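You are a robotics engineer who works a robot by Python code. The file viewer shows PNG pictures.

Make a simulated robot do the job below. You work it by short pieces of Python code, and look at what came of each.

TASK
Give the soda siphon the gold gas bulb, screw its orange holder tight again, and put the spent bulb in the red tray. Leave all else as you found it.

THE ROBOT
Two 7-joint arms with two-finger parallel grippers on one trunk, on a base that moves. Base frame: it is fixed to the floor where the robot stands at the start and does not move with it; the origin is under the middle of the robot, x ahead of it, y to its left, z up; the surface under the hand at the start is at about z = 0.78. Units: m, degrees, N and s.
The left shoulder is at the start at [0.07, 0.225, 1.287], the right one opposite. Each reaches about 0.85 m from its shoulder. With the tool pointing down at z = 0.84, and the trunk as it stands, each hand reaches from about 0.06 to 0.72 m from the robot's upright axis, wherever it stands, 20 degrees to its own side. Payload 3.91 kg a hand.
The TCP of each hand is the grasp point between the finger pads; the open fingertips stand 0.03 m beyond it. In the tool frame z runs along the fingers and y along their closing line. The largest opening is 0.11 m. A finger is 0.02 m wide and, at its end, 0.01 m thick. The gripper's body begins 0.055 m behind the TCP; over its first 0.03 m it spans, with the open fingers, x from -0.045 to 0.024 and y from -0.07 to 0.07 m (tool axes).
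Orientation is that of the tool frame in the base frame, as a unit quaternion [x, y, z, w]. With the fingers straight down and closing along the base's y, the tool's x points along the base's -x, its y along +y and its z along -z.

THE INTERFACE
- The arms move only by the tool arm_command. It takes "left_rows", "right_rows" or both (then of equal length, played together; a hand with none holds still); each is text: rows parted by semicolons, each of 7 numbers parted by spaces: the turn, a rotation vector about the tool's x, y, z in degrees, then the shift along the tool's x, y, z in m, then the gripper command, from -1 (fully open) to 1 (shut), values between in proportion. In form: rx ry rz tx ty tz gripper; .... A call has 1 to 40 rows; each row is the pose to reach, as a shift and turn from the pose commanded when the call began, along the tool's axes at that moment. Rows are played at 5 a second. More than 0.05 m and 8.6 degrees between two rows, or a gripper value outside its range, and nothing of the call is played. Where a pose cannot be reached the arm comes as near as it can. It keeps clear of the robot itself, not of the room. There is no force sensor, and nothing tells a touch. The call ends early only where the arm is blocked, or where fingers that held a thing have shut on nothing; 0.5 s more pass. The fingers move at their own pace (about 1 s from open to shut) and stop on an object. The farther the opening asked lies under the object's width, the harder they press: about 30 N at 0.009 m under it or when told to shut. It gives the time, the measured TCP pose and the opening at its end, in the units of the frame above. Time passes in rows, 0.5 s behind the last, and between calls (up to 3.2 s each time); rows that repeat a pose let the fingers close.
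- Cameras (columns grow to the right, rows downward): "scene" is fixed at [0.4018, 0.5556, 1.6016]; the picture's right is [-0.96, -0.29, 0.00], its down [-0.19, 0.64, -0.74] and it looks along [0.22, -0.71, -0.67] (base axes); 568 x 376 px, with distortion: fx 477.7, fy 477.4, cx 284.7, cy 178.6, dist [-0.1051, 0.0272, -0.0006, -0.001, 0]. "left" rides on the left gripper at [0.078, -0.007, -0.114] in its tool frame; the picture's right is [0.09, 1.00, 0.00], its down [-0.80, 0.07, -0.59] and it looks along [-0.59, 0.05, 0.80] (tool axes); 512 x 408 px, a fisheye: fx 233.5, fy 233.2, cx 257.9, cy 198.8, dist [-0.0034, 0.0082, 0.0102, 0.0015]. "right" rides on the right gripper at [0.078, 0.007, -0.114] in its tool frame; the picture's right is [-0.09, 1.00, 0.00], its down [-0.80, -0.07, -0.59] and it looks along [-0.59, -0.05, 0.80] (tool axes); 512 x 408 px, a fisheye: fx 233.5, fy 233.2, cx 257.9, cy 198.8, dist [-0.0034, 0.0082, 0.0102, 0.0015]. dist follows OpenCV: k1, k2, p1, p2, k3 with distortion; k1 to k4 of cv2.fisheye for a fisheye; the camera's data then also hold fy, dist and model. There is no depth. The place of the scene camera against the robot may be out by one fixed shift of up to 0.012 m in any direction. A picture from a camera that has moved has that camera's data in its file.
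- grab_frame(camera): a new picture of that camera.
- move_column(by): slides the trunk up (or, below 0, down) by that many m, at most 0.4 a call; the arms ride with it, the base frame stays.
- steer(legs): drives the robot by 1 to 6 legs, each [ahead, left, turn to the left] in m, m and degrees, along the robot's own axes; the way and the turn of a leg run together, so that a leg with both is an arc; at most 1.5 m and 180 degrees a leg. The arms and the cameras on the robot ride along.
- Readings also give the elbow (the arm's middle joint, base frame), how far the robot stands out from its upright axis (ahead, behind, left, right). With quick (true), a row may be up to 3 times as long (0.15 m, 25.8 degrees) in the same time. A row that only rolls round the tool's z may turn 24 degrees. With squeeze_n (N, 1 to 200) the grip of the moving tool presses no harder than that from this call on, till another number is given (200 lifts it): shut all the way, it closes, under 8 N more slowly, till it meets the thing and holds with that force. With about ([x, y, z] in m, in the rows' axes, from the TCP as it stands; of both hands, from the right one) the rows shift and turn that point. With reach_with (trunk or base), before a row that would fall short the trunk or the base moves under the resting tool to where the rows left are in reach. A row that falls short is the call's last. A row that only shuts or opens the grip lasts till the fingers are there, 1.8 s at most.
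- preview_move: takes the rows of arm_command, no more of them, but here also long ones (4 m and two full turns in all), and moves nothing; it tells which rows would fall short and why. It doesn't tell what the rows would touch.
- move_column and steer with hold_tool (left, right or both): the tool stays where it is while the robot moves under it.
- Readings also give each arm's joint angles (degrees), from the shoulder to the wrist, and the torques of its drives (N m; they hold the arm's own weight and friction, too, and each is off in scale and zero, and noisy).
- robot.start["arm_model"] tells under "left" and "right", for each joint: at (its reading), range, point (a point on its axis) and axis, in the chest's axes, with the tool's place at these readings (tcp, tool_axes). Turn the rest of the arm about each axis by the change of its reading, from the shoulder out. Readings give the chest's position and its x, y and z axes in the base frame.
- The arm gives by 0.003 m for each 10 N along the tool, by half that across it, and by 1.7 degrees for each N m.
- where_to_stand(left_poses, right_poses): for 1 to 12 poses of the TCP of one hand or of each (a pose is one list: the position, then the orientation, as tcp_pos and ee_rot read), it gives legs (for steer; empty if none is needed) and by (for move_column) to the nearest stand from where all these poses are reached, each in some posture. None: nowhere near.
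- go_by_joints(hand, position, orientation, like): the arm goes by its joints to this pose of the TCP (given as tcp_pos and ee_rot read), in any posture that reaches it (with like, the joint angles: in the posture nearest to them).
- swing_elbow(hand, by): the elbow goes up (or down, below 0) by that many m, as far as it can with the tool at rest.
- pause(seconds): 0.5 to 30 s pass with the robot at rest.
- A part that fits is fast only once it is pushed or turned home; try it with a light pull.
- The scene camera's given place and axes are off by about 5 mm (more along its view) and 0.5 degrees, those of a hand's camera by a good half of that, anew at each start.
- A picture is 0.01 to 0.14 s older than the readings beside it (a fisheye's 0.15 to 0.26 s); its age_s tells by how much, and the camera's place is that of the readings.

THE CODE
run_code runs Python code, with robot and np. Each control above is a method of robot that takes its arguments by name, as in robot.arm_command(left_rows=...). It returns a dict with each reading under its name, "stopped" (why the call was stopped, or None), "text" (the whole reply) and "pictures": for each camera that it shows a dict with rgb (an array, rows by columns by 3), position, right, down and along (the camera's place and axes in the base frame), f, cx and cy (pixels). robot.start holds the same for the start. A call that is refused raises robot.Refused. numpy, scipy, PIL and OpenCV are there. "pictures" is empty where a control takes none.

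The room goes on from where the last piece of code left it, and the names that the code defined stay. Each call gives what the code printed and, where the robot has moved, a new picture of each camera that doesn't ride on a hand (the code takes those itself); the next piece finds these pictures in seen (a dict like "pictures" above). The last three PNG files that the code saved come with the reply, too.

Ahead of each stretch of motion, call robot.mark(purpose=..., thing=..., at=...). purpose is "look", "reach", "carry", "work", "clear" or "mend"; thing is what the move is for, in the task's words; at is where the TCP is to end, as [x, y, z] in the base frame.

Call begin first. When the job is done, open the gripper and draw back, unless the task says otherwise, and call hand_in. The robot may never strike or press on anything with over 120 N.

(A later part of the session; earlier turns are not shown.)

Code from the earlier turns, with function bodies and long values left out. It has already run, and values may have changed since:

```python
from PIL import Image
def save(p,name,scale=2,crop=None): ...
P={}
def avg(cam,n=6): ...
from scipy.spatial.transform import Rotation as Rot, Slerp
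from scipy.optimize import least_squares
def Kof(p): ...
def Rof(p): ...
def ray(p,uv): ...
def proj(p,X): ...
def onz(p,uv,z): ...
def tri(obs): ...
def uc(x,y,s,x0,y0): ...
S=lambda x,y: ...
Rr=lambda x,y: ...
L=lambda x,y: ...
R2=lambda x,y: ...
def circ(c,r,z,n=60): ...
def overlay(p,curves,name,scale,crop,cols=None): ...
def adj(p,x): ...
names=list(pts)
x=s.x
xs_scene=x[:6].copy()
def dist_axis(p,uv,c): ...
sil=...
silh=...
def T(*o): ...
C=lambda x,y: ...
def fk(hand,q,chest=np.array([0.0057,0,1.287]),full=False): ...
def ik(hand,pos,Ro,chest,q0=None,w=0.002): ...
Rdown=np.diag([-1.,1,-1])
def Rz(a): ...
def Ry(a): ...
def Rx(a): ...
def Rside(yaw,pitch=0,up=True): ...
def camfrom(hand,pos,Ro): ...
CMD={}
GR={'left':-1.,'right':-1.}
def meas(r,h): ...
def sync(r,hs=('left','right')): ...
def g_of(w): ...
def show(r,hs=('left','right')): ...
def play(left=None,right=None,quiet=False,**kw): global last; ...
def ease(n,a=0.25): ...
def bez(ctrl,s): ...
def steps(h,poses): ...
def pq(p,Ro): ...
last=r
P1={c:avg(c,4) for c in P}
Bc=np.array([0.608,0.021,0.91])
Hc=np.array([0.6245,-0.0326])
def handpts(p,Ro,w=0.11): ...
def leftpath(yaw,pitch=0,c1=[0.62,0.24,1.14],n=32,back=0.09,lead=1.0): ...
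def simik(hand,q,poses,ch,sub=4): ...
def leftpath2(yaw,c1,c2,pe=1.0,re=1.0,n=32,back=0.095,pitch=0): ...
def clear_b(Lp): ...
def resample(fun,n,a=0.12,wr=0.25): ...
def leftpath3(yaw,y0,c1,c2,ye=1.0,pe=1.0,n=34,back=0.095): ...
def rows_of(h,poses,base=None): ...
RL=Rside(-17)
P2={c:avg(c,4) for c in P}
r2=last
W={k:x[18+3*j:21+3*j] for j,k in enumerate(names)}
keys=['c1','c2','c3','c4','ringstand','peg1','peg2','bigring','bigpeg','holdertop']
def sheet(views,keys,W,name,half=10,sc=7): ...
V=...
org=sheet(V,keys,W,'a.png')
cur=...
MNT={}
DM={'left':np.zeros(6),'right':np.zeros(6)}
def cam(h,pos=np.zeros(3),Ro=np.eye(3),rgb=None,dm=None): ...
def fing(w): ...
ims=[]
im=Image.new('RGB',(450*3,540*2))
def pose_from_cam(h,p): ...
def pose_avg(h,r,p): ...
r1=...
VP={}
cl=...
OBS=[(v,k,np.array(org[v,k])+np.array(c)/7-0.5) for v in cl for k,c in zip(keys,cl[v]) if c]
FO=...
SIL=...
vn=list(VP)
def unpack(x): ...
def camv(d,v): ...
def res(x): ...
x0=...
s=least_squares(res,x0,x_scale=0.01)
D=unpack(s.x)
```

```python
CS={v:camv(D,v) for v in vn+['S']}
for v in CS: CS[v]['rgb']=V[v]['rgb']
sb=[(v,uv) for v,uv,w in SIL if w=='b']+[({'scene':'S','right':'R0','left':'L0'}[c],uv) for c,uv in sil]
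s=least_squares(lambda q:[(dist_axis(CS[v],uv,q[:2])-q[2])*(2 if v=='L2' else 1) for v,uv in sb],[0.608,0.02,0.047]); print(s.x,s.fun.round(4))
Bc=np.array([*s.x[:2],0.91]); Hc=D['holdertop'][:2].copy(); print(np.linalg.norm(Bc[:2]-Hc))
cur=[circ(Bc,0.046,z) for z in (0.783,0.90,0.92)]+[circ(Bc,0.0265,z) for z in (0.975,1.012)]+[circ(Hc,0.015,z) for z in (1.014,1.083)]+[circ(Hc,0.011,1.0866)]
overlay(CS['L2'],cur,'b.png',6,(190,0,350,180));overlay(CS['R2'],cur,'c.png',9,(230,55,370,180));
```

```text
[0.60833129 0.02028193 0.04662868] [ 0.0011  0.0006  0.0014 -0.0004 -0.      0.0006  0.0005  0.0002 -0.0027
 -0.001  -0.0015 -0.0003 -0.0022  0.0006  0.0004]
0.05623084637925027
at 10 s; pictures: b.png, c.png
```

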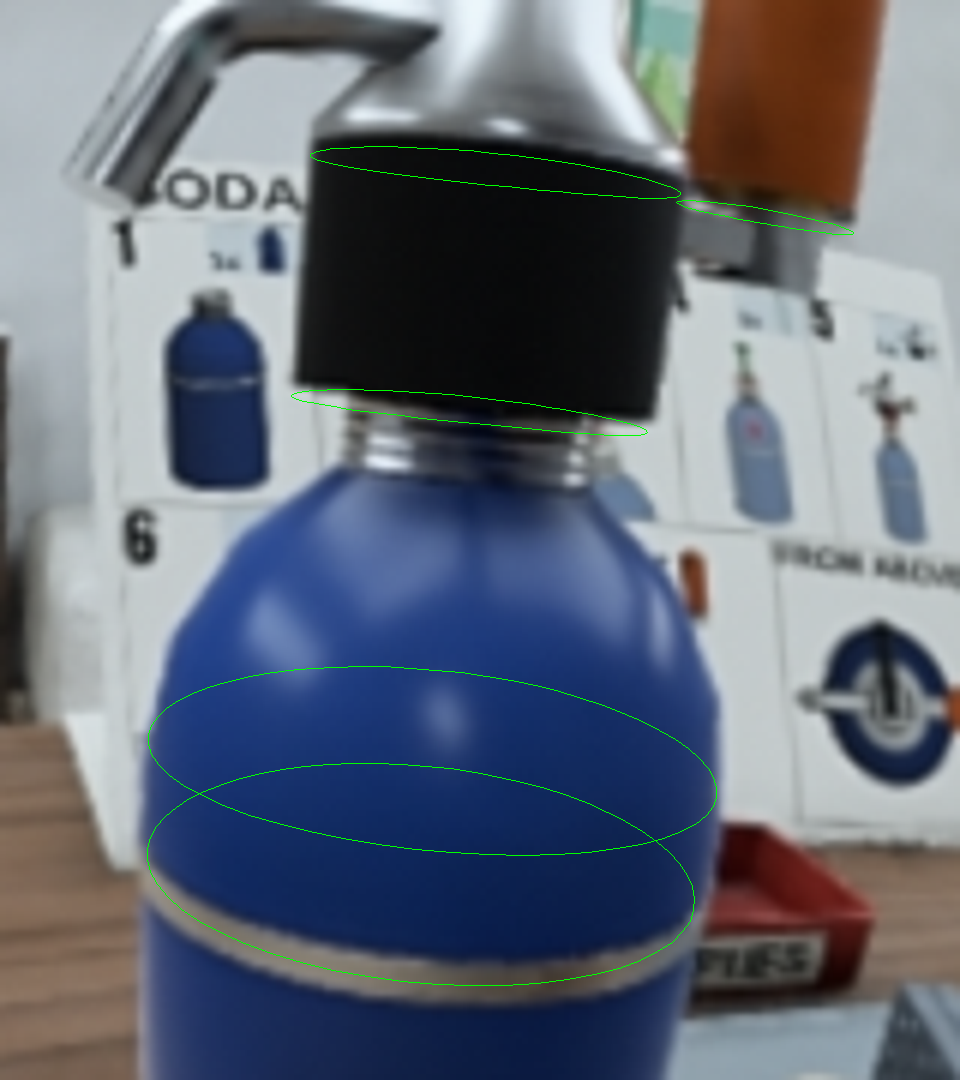

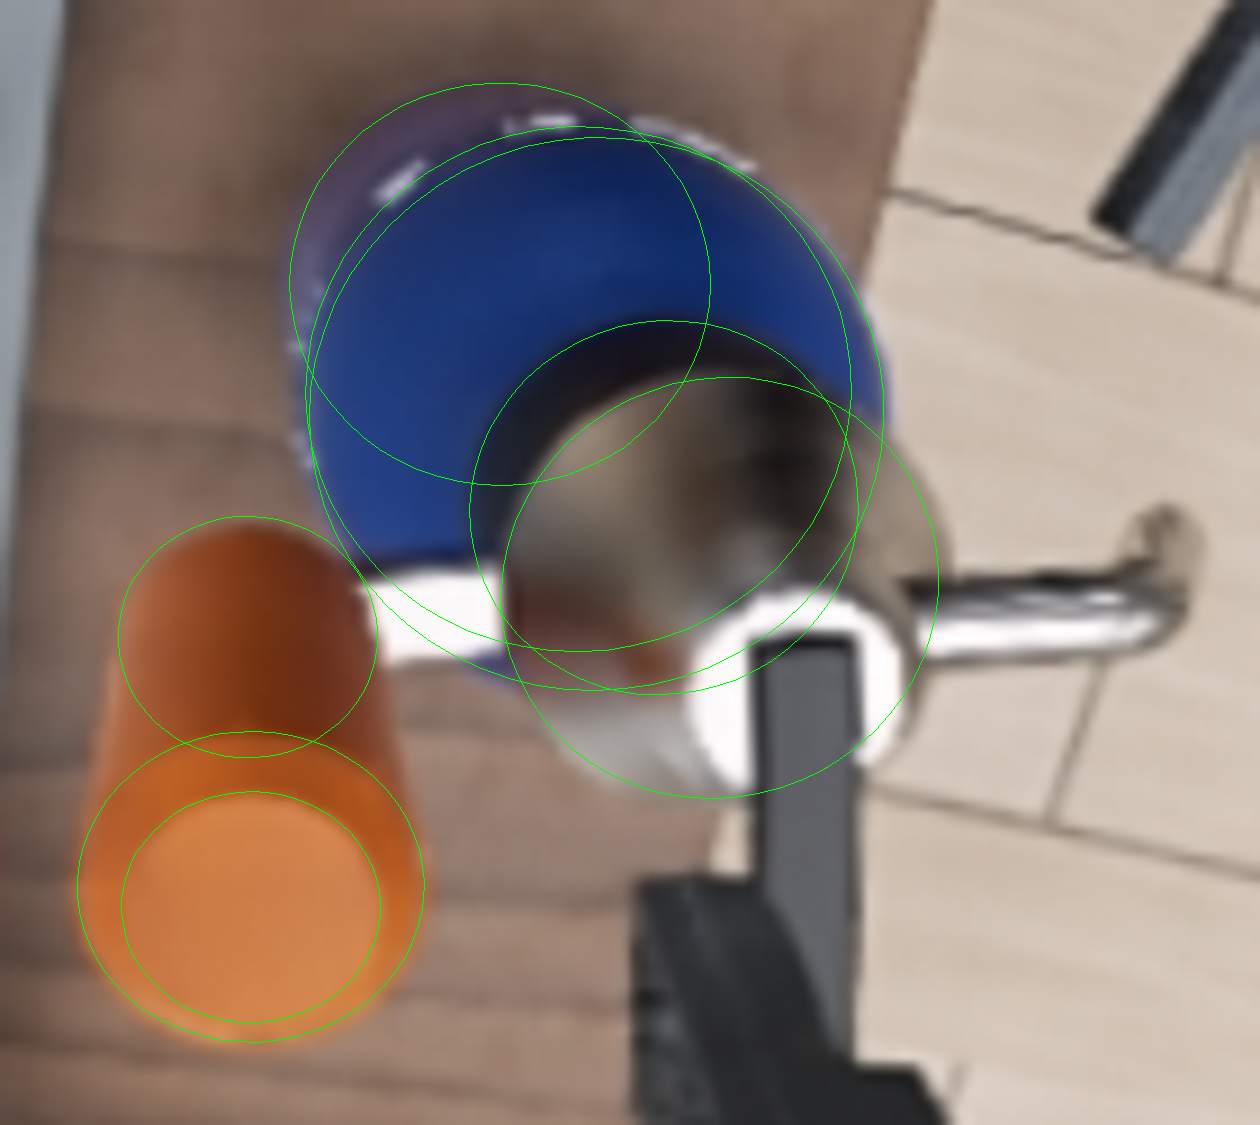

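```python
def nudge(h,dp,drv=(0,0,0)): CMD[h]=(CMD[h][0]+np.array(dp),Rot.from_rotvec(drv,degrees=True).as_matrix()@CMD[h][1])
nudge('left',[-0.0028,0.0012,0.0016],[0.05,0.19,-0.2]); nudge('right',[-0.0007,-0.0011,0.001],[0.15,0.3,0])
def line(h,p,Ro=None,g=None,n=8,a=0.35,start=None,via=None):
    p0,R0,g0=start or (*CMD[h],GR[h]); Ro=R0 if Ro is None else Ro; g=g0 if g is None else g
    rv=Rot.from_matrix(Ro@R0.T).as_rotvec()
    return [(bez([p0]+(via or [])+[p],s),Rot.from_rotvec(rv*s).as_matrix()@R0,g0+(g-g0)*s) for s in ease(n,a)]
Lg=np.array([Bc[0],Bc[1],0.912])-0.006*RL[:,2]
Lp=line('left',Lg,RL,n=8); Rp=line('right',[*Hc,1.077],Rz(15)@Rdown,g_of(0.046),n=8)
robot.mark(purpose="reach",thing="soda siphon and its orange holder",at=list(map(float,Lg)))
Lp+=[(Lg,RL,g_of(0.1)),(Lg,RL,g_of(0.09)),(Lg,RL,1),(Lg,RL,1)]; Rp+=[Rp[-1]]*4
r=play(Lp,Rp)
def look(hs=('left','right','scene'),n=3):
    o={}
    for c in hs:
        p=avg(c,n)
        if c=='scene': o[c]=adj(p,D['S'])
        else:
            a=pose_from_cam(c,p); print(c,'cam-pose err mm',((a[0]-CMD[c][0])*1000).round(1),Rot.from_matrix(a[1]@CMD[c][1].T).as_rotvec(degrees=True).round(2))
            o[c]=cam(c,*CMD[c],rgb=p['rgb']); o[c]['cmd']=CMD[c]; o[c]['avg']=pose_avg(c,last,p)
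    return o
K3=look()
def holdermodel(c,top=1.0866): return [circ(c,0.015,top-0.0716),circ(c,0.015,top-0.0036),circ(c,0.011,top)]
overlay(K3['right'],holdermodel(Hc),'a.png',7,(190,90,350,245)); overlay(K3['left'],holdermodel(Hc),'b.png',3,(60,0,460,260));
```

```text
t 14.2 stopped None
left [0.6035 0.0234 0.9099] err mm [ 0.9  1.4 -2.1] rot err [0.09 0.07 0.17] open 0.0933
   q [20.2, 28.7, -86.9, 92.4, 62.7, -9.7, -148.7] tau [7.78, -0.87, 3.6, 7.54, 0.81, 0.37, 0.05] elbow [0.2863, 0.3529, 1.0292]
right [ 0.6228 -0.034   1.0758] err mm [-1.3 -0.3 -1.2] rot err [-0.1  -0.13 -0.05] open 0.0459
   q [120.6, 10.3, -121.4, 90.5, -64.4, 29.4, 153.5] tau [14.84, 0.7, 6.93, -6.48, -0.05, 0.09, 0.01] elbow [0.4509, -0.264, 1.4286]
left cam-pose err mm [ 1.4 -0.8  0.8] [ 0.07 -0.07  0.18]
right cam-pose err mm [-0.9 -0.5 -0.8] [ 0.   -0.19 -0.03]
at 14 s; pictures: scene, a.png, b.png
```

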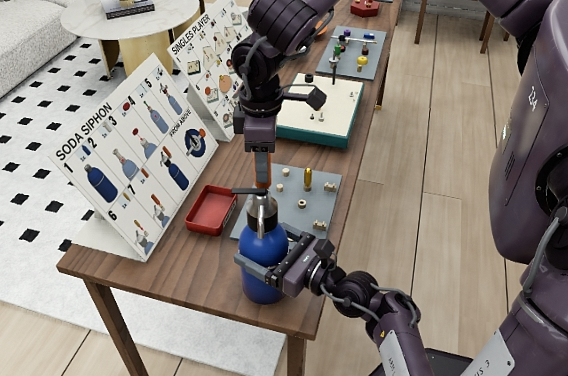

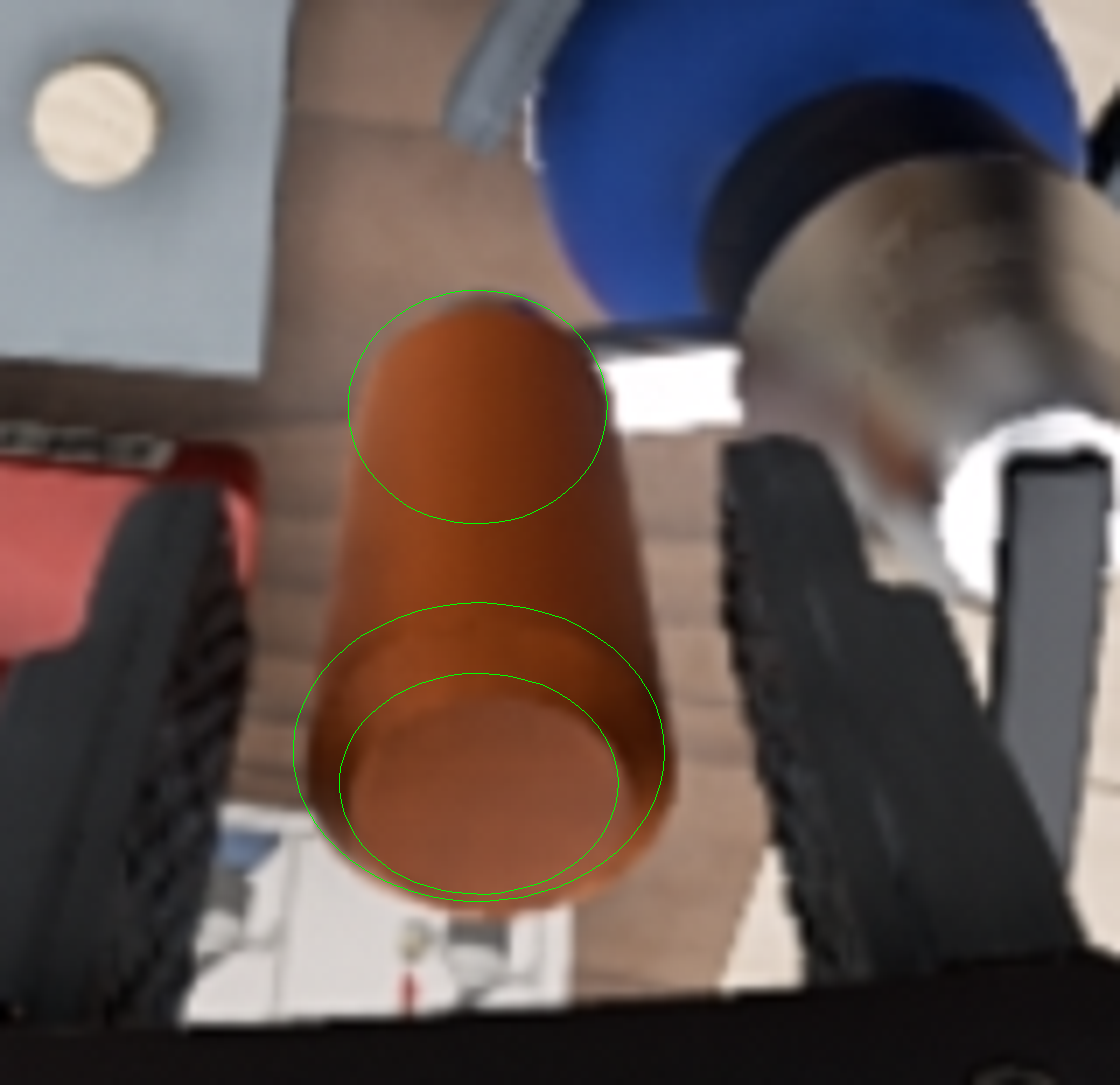

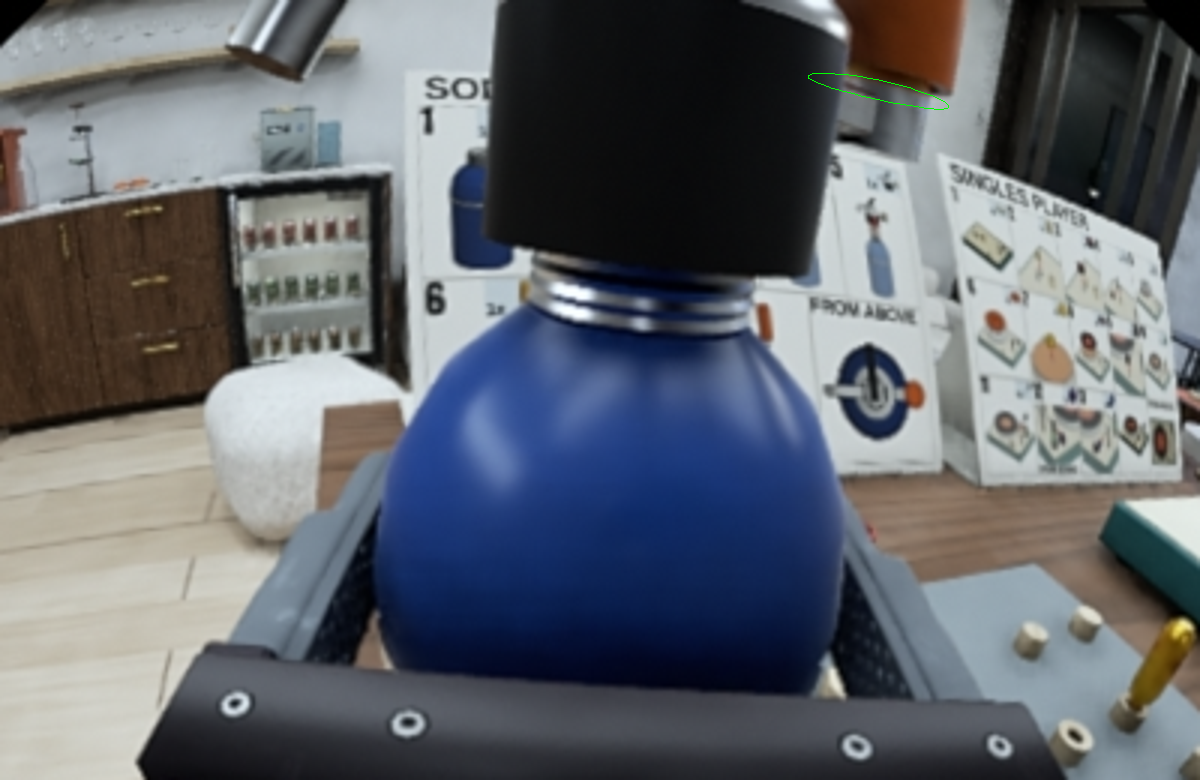

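```python
from scipy.ndimage import map_coordinates, gaussian_filter
from scipy.spatial import ConvexHull
def solid(c,prof,ax=(0,0,1),n=120):
    ax=np.array(ax,float); ax/=np.linalg.norm(ax); u=np.cross(ax,[0,1,0.]); u/=np.linalg.norm(u); v=np.cross(ax,u)
    t=np.linspace(0,2*np.pi,n)[:,None]
    return [np.array(c)+ax*h+r_*(np.cos(t)*u+np.sin(t)*v) for h,r_ in prof]
def hull(p,cs):
    uv=proj(p,np.vstack(cs)); return uv[ConvexHull(uv).vertices]
def sdist(p,cs,e):
    eq=ConvexHull(proj(p,np.vstack(cs))).equations; return (e@eq[:,:2].T+eq[:,2]).max(1)
def edges(rgb,poly,w=3.5,step=1.5,thr=8):
    im=rgb.astype(float); poly=np.vstack([poly,poly[:1]]); d=np.r_[0,np.cumsum(np.linalg.norm(np.diff(poly,axis=0),axis=1))]
    out=[]; ts=np.arange(-w,w+.01,0.1)
    for s in np.arange(0.5,d[-1]-0.5,step):
        f=lambda s:np.array([np.interp(s,d,poly[:,0]),np.interp(s,d,poly[:,1])])
        q=f(s); tg=f(s+.5)-f(s-.5); nrm=np.array([tg[1],-tg[0]])/np.linalg.norm(tg)
        xy=q+ts[:,None]*nrm
        pr=np.stack([map_coordinates(im[...,k],[xy[:,1],xy[:,0]],order=1) for k in range(3)],1)
        g=np.linalg.norm(gaussian_filter(np.gradient(pr,axis=0),(5,0)),axis=1)*10; i=g.argmax()
        if g[i]>thr and 2<i<len(ts)-3: out.append(xy[i])
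    return np.array(out)
HP=lambda L=0.07,R_=0.015:[(0,0.011),(0.004,R_),(L,R_)]
def fit_holder(rgb,x0,free=(1,1,1,0,0),name=None,L=0.07,keep=None):
    c=cam('right',rgb=rgb); x0=np.array(x0,float); fr=np.array(free,bool); x=x0.copy()
    mod=lambda x:solid(x[:3],HP(L),(x[3],x[4],1))
    for w in (4,2.5):
        e=edges(rgb,hull(c,mod(x)),w)
        if keep: e=e[keep(e)]
        def f(y): z=x.copy(); z[fr]=y; return sdist(c,mod(z),e)
        s=least_squares(f,x[fr],loss='soft_l1',f_scale=0.3,x_scale=0.001,diff_step=None); x[fr]=s.x
    if name: overlay(c,mod(x),name,7,(190,90,350,245))
    return (x*1000).round(2),round(float(np.median(abs(s.fun))),2),len(e)
print(fit_holder(K3['right']['rgb'],[-0.001,0.001,-0.0105,0,0],name='a.png'))
print(fit_holder(K3['right']['rgb'],[-0.001,0.001,-0.0105,0,0],free=(1,1,0,0,0)))
print(fit_holder(K3['right']['rgb'],[-0.001,0.001,-0.0105,0,0],free=(1,1,0,1,1)))
print(fit_holder(P2['right']['rgb'],[0,0.0,0.0495,0,0]))
print(fit_holder(P2['right']['rgb'],[0,0.0,0.0495,0,0],free=(1,1,0,0,0)))
```

```text
(array([-1.71,  0.94, -9.92,  0.  ,  0.  ]), 0.28, 146)
(array([ -1.3 ,   0.95, -10.5 ,   0.  ,   0.  ]), 0.26, 147)
(array([ -1.3 ,   0.88, -10.5 ,   0.71,   3.83]), 0.28, 150)
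(array([-1.11, -0.65, 48.72,  0.  ,  0.  ]), 0.18, 102)
(array([-1.47, -0.68, 49.5 ,  0.  ,  0.  ]), 0.2, 103)
at 14 s; pictures: a.png
```

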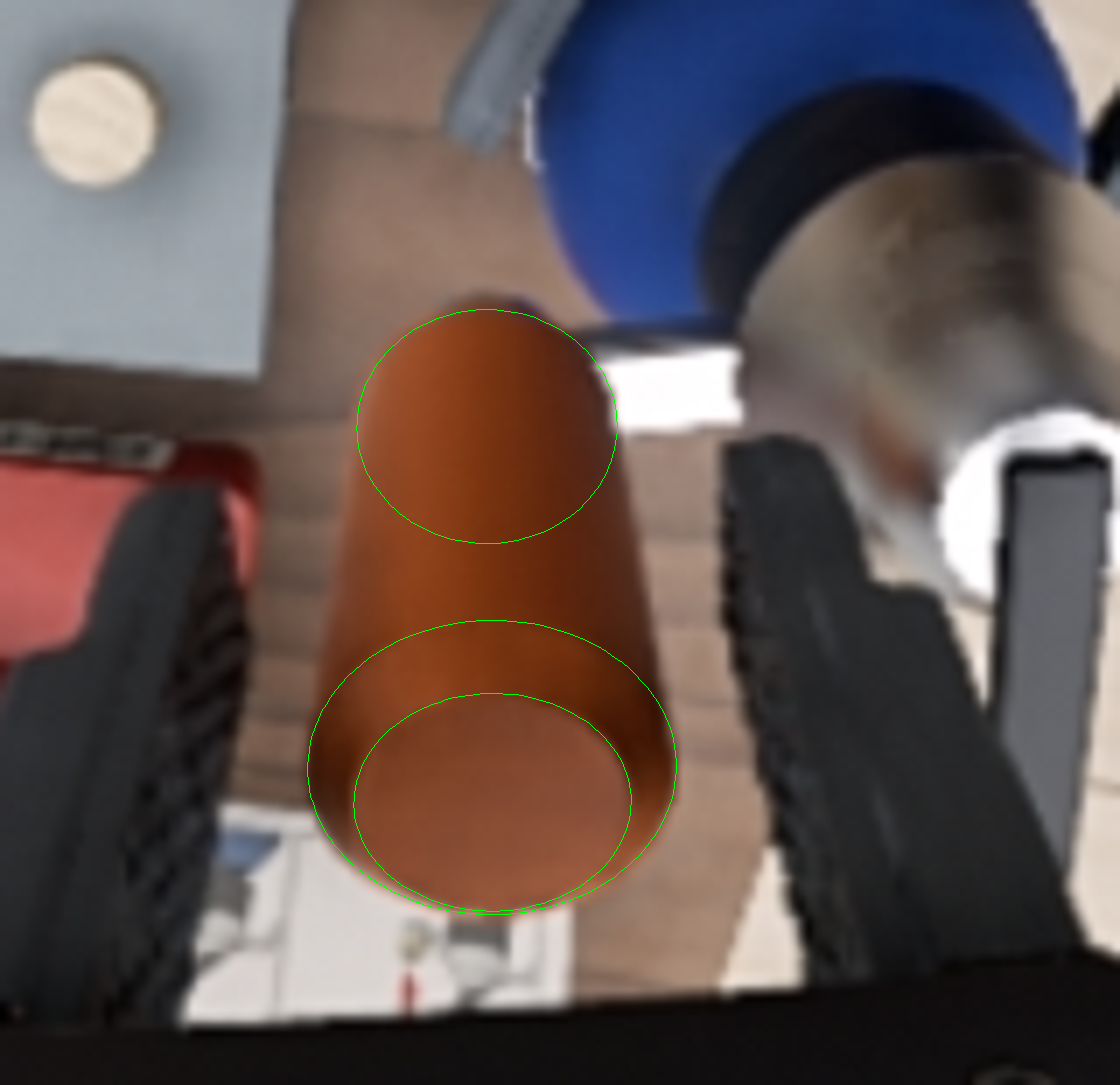

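```python
nudge('right',[-0.001,-0.0005,-0.0007],[-0.04,-0.12,0]); nudge('left',[0.0008,0.0002,-0.0005],[0.05,0,0.1])
Hc=(CMD['right'][0]+CMD['right'][1]@np.array([-0.0013,0.00095,0]))[:2]; print(Hc)
ZG=1.0765; YAW=15
def twist(y0,y1,z0,z1,g,n,a=0.2,c=None):
    c=Hc if c is None else c
    return [(np.array([*c,z0+(z1-z0)*s]),Rz(y0+(y1-y0)*s)@Rdown,g) for s in ease(n,a)]
robot.mark(purpose="work",thing="orange holder",at=[*map(float,Hc),ZG+0.001])
p=np.array([*Hc,ZG]); Ro=Rz(YAW)@Rdown
Rp=[(p,Ro,g_of(0.036)),(p,Ro,1),(p,Ro,1)]+twist(15,135,ZG,ZG+0.001,1,10,0.3)
r=play(right=Rp); YAW=135
K4=look()
def strip(Ks,name,crop=(320,0,400,70),sc=7,c='left'):
    ims=[overlay(k[c],[],None,sc,crop) for k in Ks]; im=Image.new('RGB',(sum(i.width for i in ims),ims[0].height))
    for j,i in enumerate(ims): im.paste(i,(j*i.width,0))
    im.save(name)
print(fit_holder(K4['right']['rgb'],[0,0,-0.0105,0,0],free=(1,1,0,0,0),name='a.png'))
strip([K3,K4],'b.png',sc=9)
```

```text
[ 0.62406645 -0.03295121]
t 17.6 stopped None
left [0.6034 0.0236 0.91  ] err mm [ 0.   1.4 -1.5] rot err [-0.3  -0.04  0.07] open 0.0933
   q [20.1, 28.6, -86.9, 92.2, 62.9, -9.6, -148.6] tau [6.41, -1.23, 2.9, 7.51, 0.5, 0.51, 0.05] elbow [0.2875, 0.3491, 1.0296]
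right [ 0.6237 -0.0322  1.0777] err mm [-0.4  0.8  0.2] rot err [0.   0.   0.08] open 0.0291
   q [126.7, 6.4, -129.9, 91.8, -53.7, 35.2, 38.7] tau [15.25, 1.09, 6.71, -8.25, 0.55, -0.09, 0.04] elbow [0.439, -0.2437, 1.4583]
left cam-pose err mm [ 0.5 -0.7  1.4] [-0.12 -0.08  0.18]
right cam-pose err mm [0.3 1.2 0.8] [-0.01  0.01  0.24]
(array([  0.6 ,   0.18, -10.5 ,   0.  ,   0.  ]), 0.29, 113)
at 18 s; pictures: scene, a.png, b.png
```

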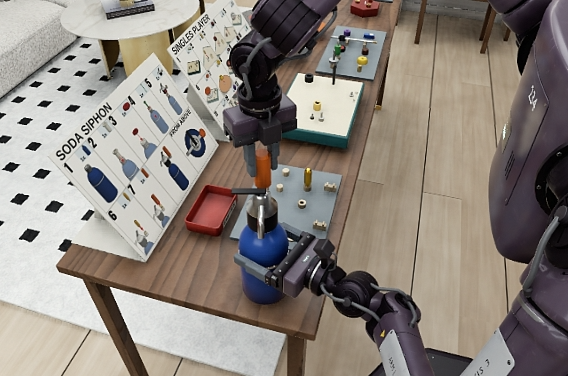

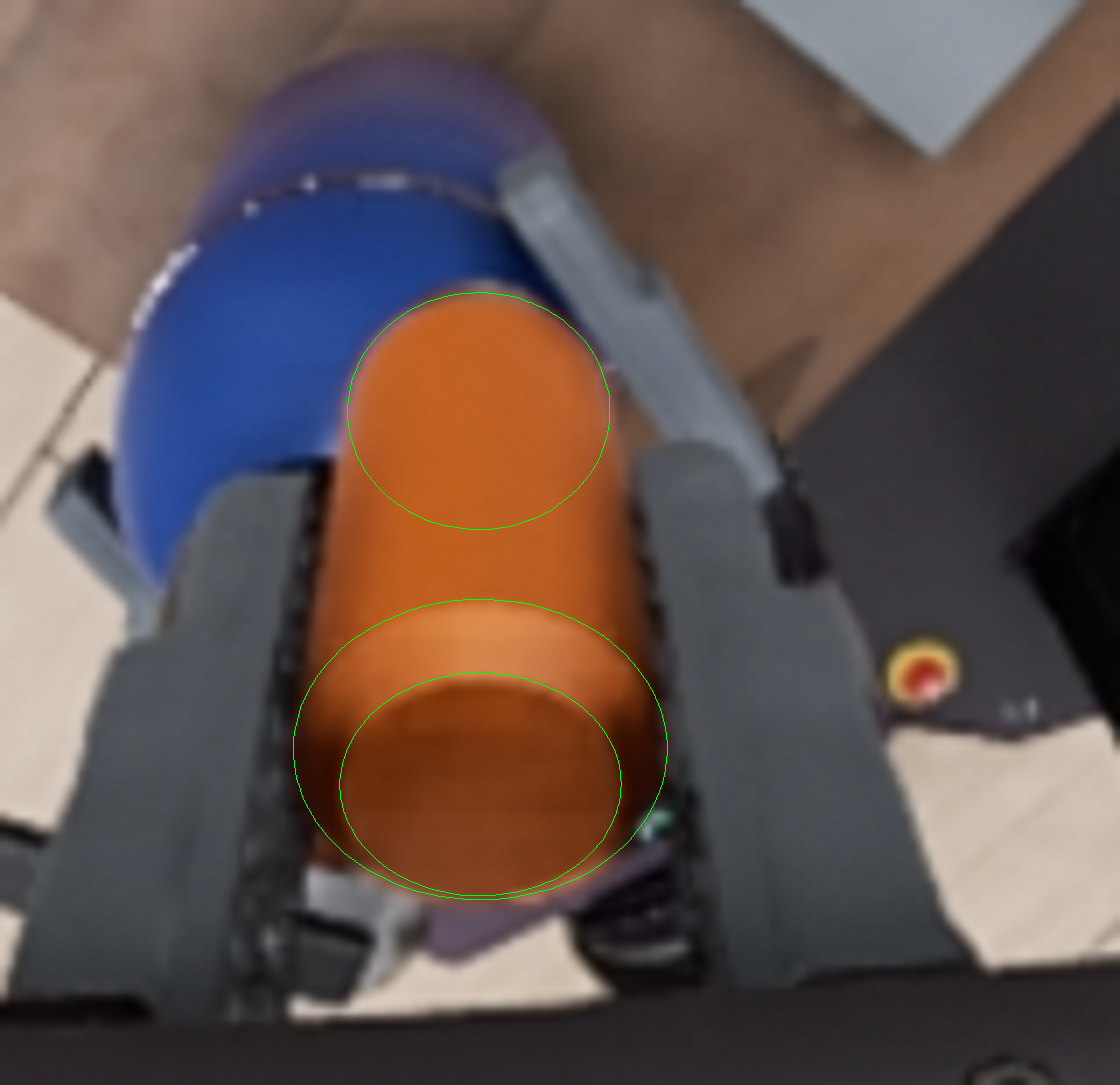

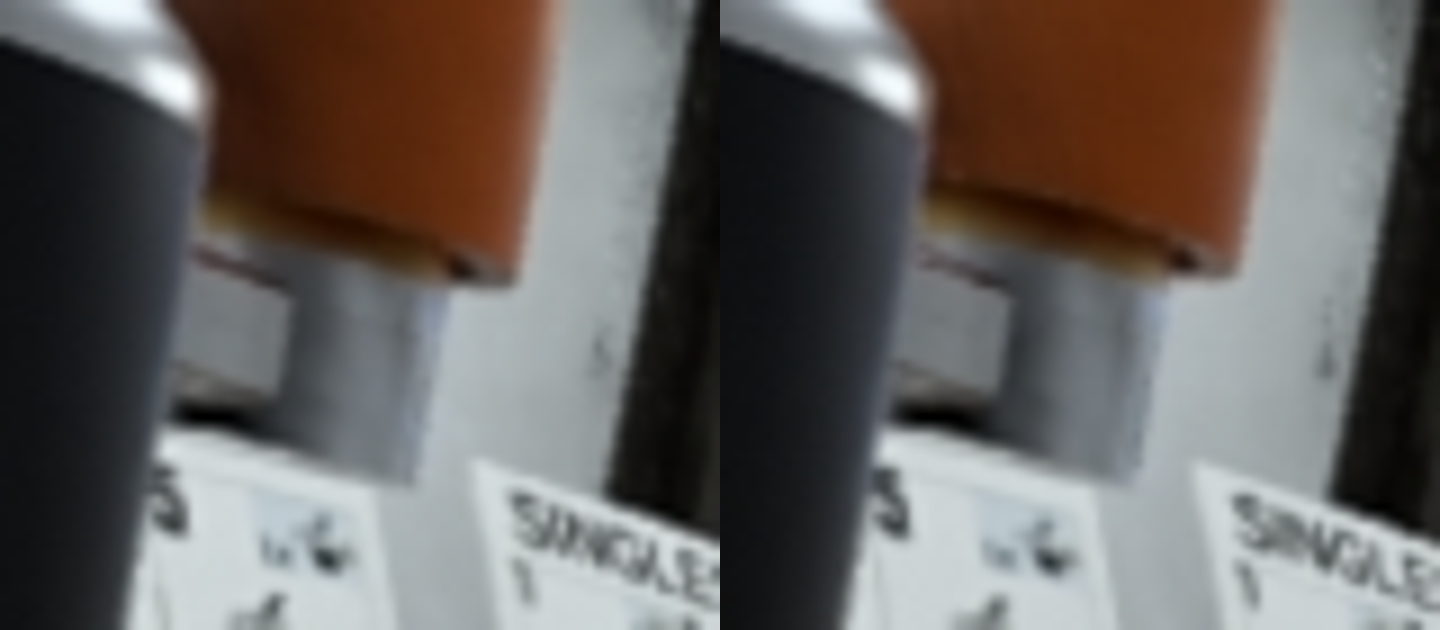

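```python
def shift(a,b,box):
    A=a.astype(float);B=b.astype(float); ys,xs=np.mgrid[box[1]:box[3],box[0]:box[2]]
    ref=A[ys,xs].reshape(-1,3)
    def f(d):
        w=np.stack([map_coordinates(B[...,k],[ys+d[1],xs+d[0]],order=3,mode='nearest').ravel() for k in range(3)],1)
        return np.concatenate([(w[:,k]-w[:,k].mean())/w[:,k].std()-(ref[:,k]-ref[:,k].mean())/ref[:,k].std() for k in range(3)])
    best=min([least_squares(f,[0.1,y0],diff_step=None) for y0 in (0.1,-2,-4,-6)],key=lambda s:s.cost); return best.x
def rise(K):
    a,b=K3['left']['rgb'],K['left']['rgb']; s1=shift(a,b,(371,18,384,36)); s2=shift(a,b,(338,40,370,53))
    return 'holder px',s1.round(2),'inlet px',s2.round(2),'rise mm',round(-(s1[1]-s2[1])/1.5,2)
print(rise(K4))
robot.mark(purpose="work",thing="orange holder",at=[*map(float,Hc),ZG+0.003])
r=play(right=twist(135,330,ZG+0.001,ZG+0.003,1,12,0.2)); YAW=330
K5=look(); print(rise(K5))
print(fit_holder(K5['right']['rgb'],[0,0,-0.0105,0,0],free=(1,1,0,0,0),name='a.png'))
strip([K3,K5],'b.png',sc=9)
```

```text
('holder px', array([ 0.1 , -1.12]), 'inlet px', array([ 0.18, -0.01]), 'rise mm', np.float64(0.74))
t 20.4 stopped None
left [0.6034 0.0235 0.91  ] err mm [ 0.   1.3 -1.5] rot err [-0.13  0.01  0.24] open 0.0933
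   q [20.1, 28.6, -86.9, 92.5, 62.9, -9.7, -148.7] tau [6.53, -0.63, 2.31, 7.62, 0.55, 0.59, 0.05] elbow [0.2837, 0.3494, 1.0297]
right [ 0.6236 -0.0307  1.0789] err mm [-0.5  2.3 -0.6] rot err [-0.36 -0.02  0.09] open 0.0291
   q [130.7, 3.4, -135.1, 93.0, -46.5, 38.4, -152.1] tau [16.2, 2.57, 5.68, -10.12, 0.38, -0.05, -0.03] elbow [0.4247, -0.2309, 1.4729]
left cam-pose err mm [ 0.6 -0.8  1.4] [-0.11 -0.04  0.23]
right cam-pose err mm [-1.2  2.1 -1.2] [-0.35  0.08  0.13]
('holder px', array([ 0.33, -2.44]), 'inlet px', array([0.24, 0.01]), 'rise mm', np.float64(1.63))
(array([  0.15,   0.18, -10.5 ,   0.  ,   0.  ]), 0.4, 131)
at 20 s; pictures: scene, a.png, b.png
```

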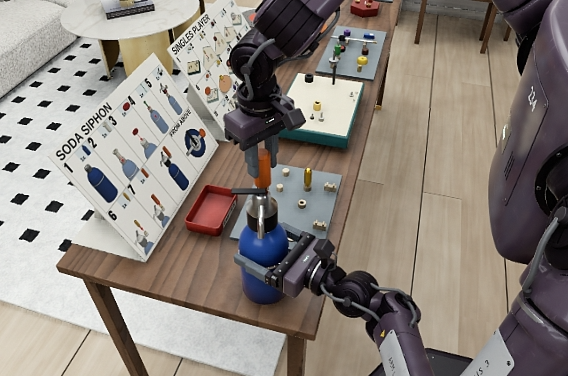

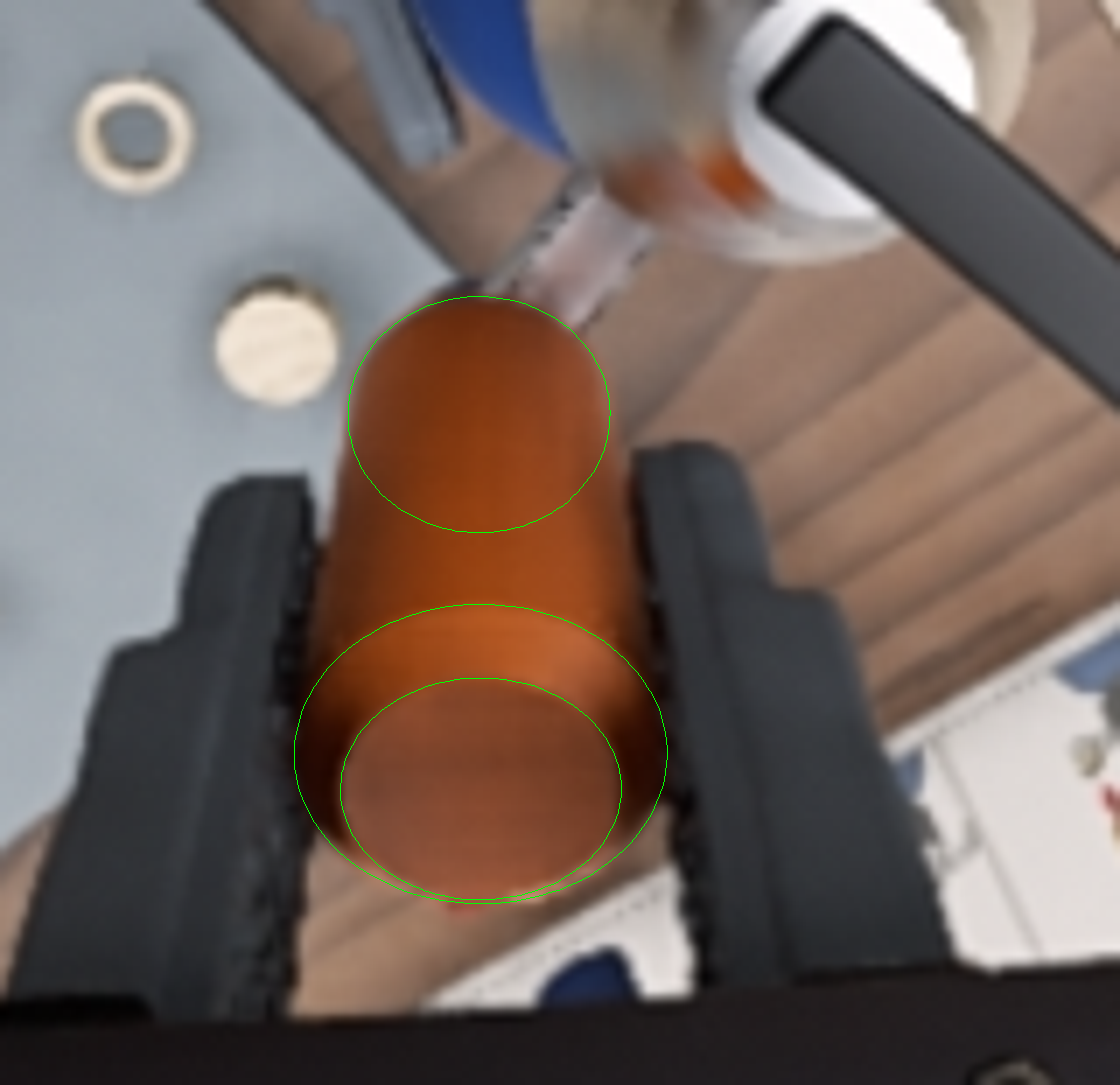

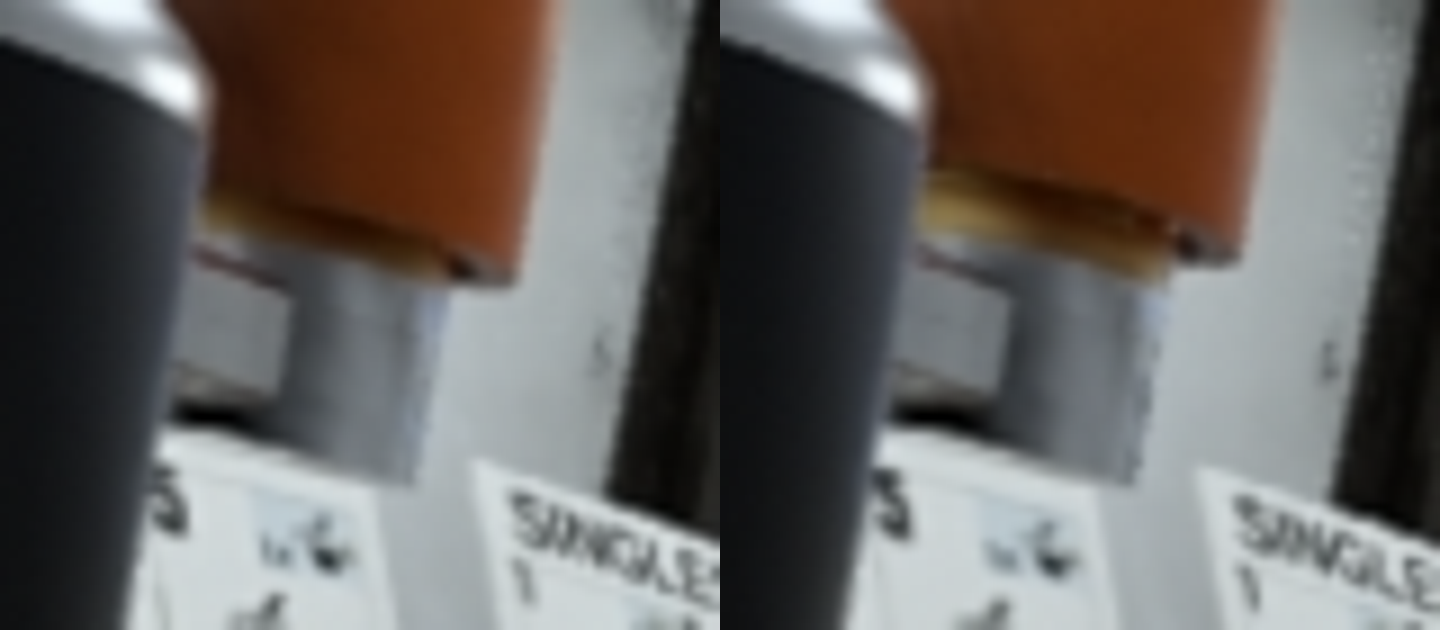

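```python
GO=g_of(0.043)
robot.mark(purpose="reach",thing="orange holder",at=[*map(float,Hc),ZG+0.0018])
Rp=[(np.array([*Hc,ZG+0.0025]),Rz(YAW)@Rdown,GO)]
Rp=[(*CMD['right'],GO)]+twist(330,15,ZG+0.003,ZG+0.0018,GO,16,0.15)
r=play(right=Rp); YAW=15
K6=look(); print(rise(K6))
print(fit_holder(K6['right']['rgb'],[0,0,-0.0102,0,0],free=(1,1,0,0,0),name='a.png'))
```

```text
t 24.6 stopped None
left [0.6032 0.0232 0.9099] err mm [-0.2  1.  -1.6] rot err [0.04 0.07 0.07] open 0.0933
   q [20.1, 28.6, -86.9, 92.2, 62.8, -9.6, -148.7] tau [6.53, 0.01, 2.68, 7.85, 0.7, 0.29, 0.1] elbow [0.2879, 0.3531, 1.0306]
right [ 0.6231 -0.031   1.0784] err mm [-1.   2.   0.1] rot err [-0.24  0.08 -0.18] open 0.0433
   q [116.3, 11.6, -115.5, 88.3, -71.1, 26.0, 150.5] tau [14.48, 0.74, 6.4, -6.48, 0.02, 0.09, 0.01] elbow [0.461, -0.2712, 1.4101]
left cam-pose err mm [ 0.4 -1.1  1.3] [ 0.02 -0.07  0.09]
right cam-pose err mm [-0.4  1.3  0.1] [-0.17  0.03 -0.3 ]
('holder px', array([ 0.42, -2.46]), 'inlet px', array([0.09, 0.  ]), 'rise mm', np.float64(1.64))
(array([  0.36,  -0.17, -10.2 ,   0.  ,   0.  ]), 0.33, 143)
at 25 s; pictures: scene, a.png
```

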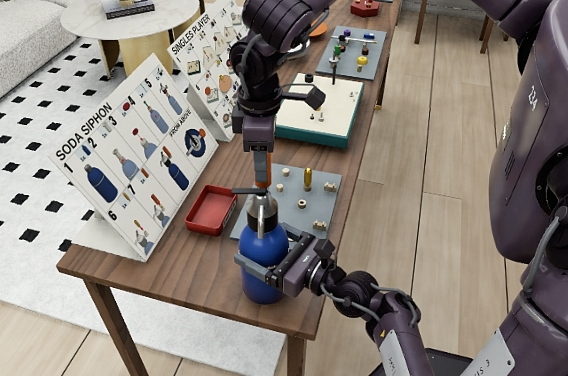

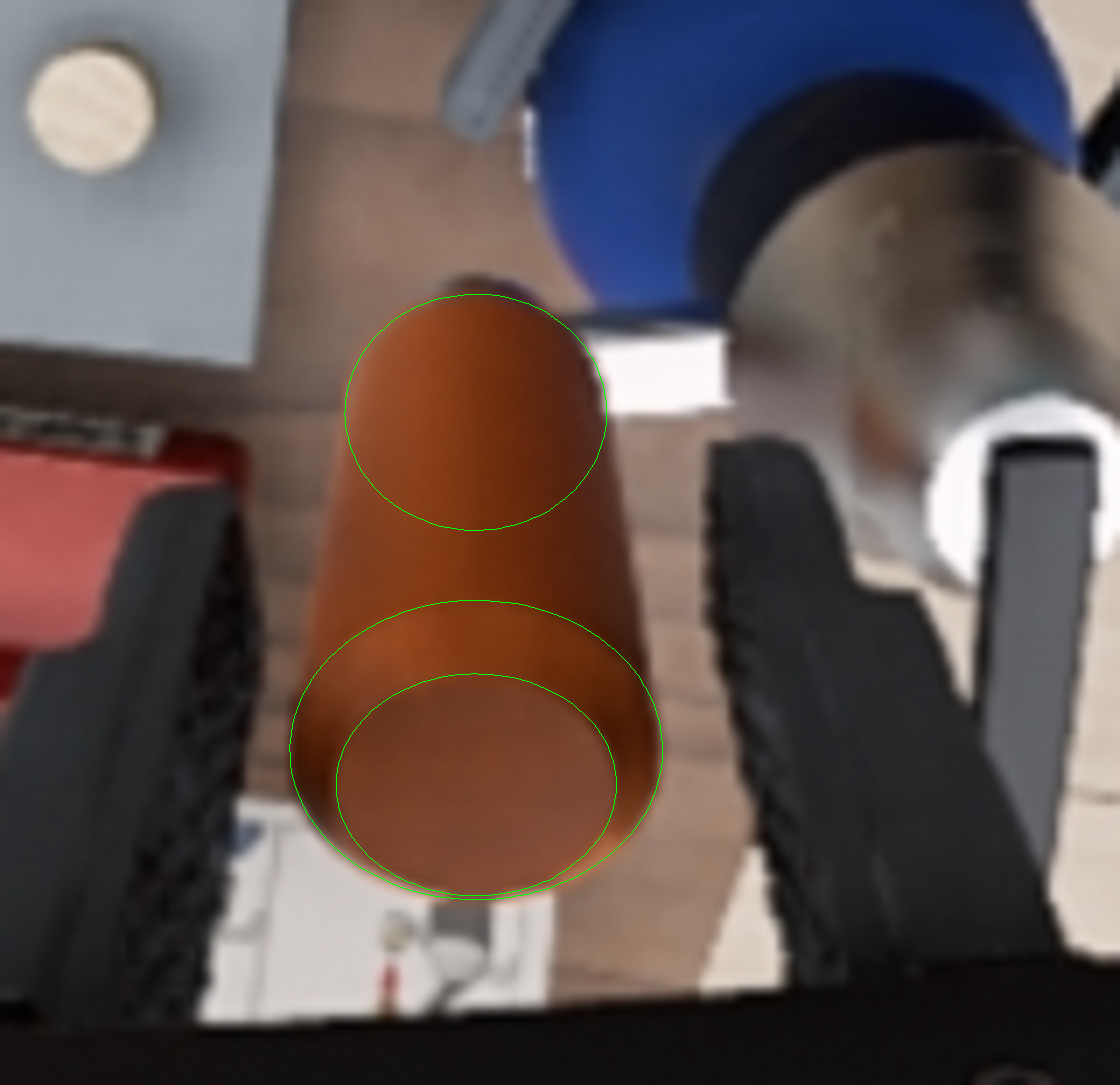

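```python
robot.mark(purpose="work",thing="orange holder",at=[*map(float,Hc),ZG+0.0056])
Rp=[(*CMD['right'],1),(*CMD['right'],1)]+twist(15,330,ZG+0.0018,ZG+0.0056,1,17,0.15)
r=play(right=Rp); YAW=330
K7=look(); print(rise(K7))
print(fit_holder(K7['right']['rgb'],[0,0,-0.0102,0,0],free=(1,1,0,0,0),name='a.png'))
strip([K5,K7],'b.png',sc=9)
```

```text
t 29.4 stopped None
left [0.6031 0.0233 0.91  ] err mm [-0.3  1.1 -1.5] rot err [-0.05 -0.    0.32] open 0.0933
   q [20.1, 28.6, -86.9, 92.5, 62.9, -9.7, -148.8] tau [7.12, -0.07, 2.78, 7.84, 0.49, 0.22, 0.05] elbow [0.2869, 0.3492, 1.0326]
right [ 0.6252 -0.0319  1.0814] err mm [ 1.1  1.1 -0.7] rot err [-0.08  0.14 -0.27] open 0.0289
   q [130.4, 4.0, -134.5, 92.8, -47.4, 38.4, -152.6] tau [16.82, 3.11, 5.64, -10.19, 0.26, -0.21, -0.05] elbow [0.4286, -0.2299, 1.4711]
left cam-pose err mm [ 0.2 -1.1  1.4] [-0.06 -0.04  0.21]
right cam-pose err mm [-0.3  0.7 -1.4] [-0.18  0.29 -0.14]
('holder px', array([ 0.78, -5.03]), 'inlet px', array([ 0.18, -0.04]), 'rise mm', np.float64(3.33))
(array([  1.4 ,   0.09, -10.2 ,   0.  ,   0.  ]), 0.45, 126)
at 29 s; pictures: scene, a.png, b.png
```

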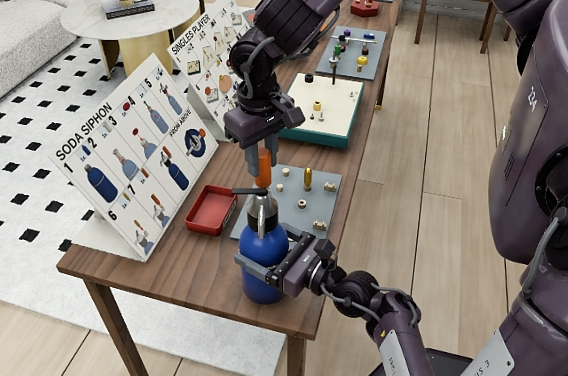

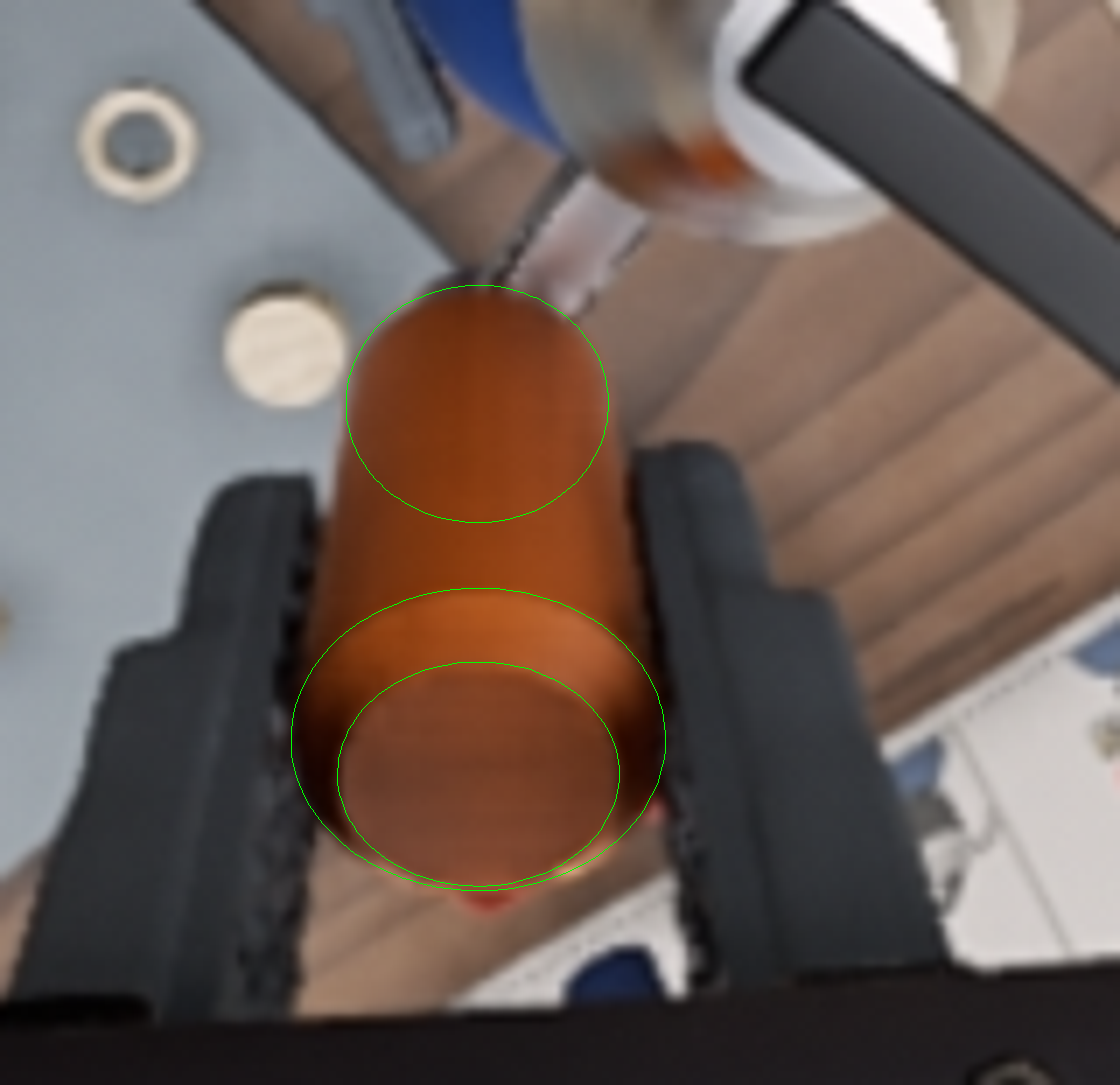

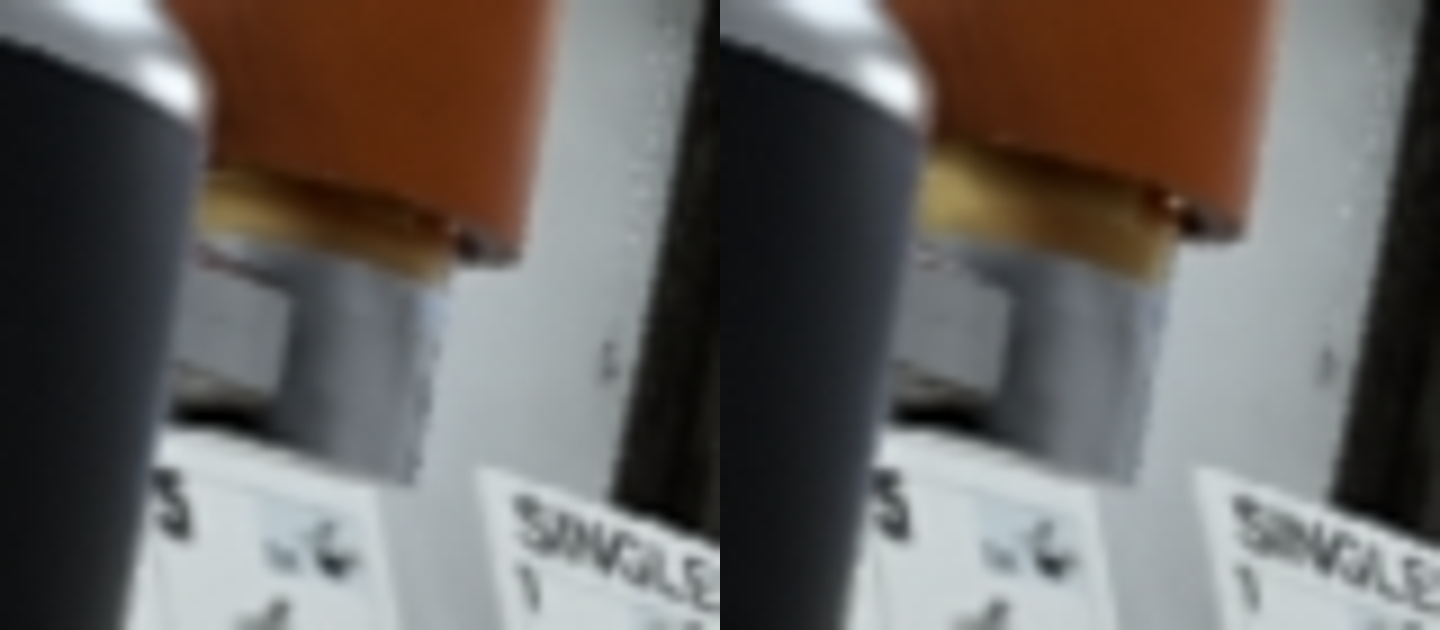

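```python
robot.mark(purpose="reach",thing="orange holder",at=[*map(float,Hc),ZG+0.0035])
r=play(right=[(*CMD['right'],GO)]+twist(330,15,ZG+0.0056,ZG+0.0035,GO,16,0.15),quiet=True); YAW=15
K8=look(('right',),2); f8=fit_holder(K8['right']['rgb'],[0,0,-0.0102,0,0],free=(1,1,0,0,0)); print(f8)
assert np.abs(f8[0][:2]).max()<1.2
robot.mark(purpose="work",thing="orange holder",at=[*map(float,Hc),ZG+0.0065])
Rp=[(*CMD['right'],1),(*CMD['right'],1)]+twist(15,165,ZG+0.0035,ZG+0.0062,1,9,0.25)
r=play(right=Rp); YAW=165
K9=look(); print(rise(K9))
print(fit_holder(K9['right']['rgb'],[0,0,-0.0102,0,0],free=(1,1,0,0,0),name='a.png'))
strip([K7,K9],'b.png',sc=9)
```

```text
right cam-pose err mm [0.1 1.  1.1] [-0.27  0.07 -0.31]
(array([  1.17,  -0.97, -10.2 ,   0.  ,   0.  ]), 0.3, 141)
t 36.8 stopped None
left [0.6034 0.0231 0.9101] err mm [ 0.   0.9 -1.4] rot err [-0.12  0.09  0.07] open 0.0933
   q [20.1, 28.5, -86.8, 92.3, 62.9, -9.7, -148.8] tau [6.96, 0.29, 2.97, 7.41, 0.47, 0.2, 0.07] elbow [0.2861, 0.3477, 1.0323]
right [ 0.624  -0.0316  1.0817] err mm [-0.1  1.4 -1. ] rot err [ 0.03  0.23 -0.29] open 0.0294
   q [127.8, 6.1, -130.6, 92.0, -52.9, 36.3, 9.5] tau [17.61, 2.5, 5.7, -11.07, -0.25, -0.4, -0.04] elbow [0.4369, -0.2421, 1.4604]
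left cam-pose err mm [ 0.5 -1.2  1.4] [-0.1  -0.06  0.28]
right cam-pose err mm [ 2.2 -0.4 -1.2] [-0.14  0.12 -0.18]
('holder px', array([ 0.53, -6.24]), 'inlet px', array([-0.2 , -0.02]), 'rise mm', np.float64(4.15))
(array([  1.17,   0.09, -10.2 ,   0.  ,   0.  ]), 0.3, 127)
at 37 s; pictures: scene, a.png, b.png
```

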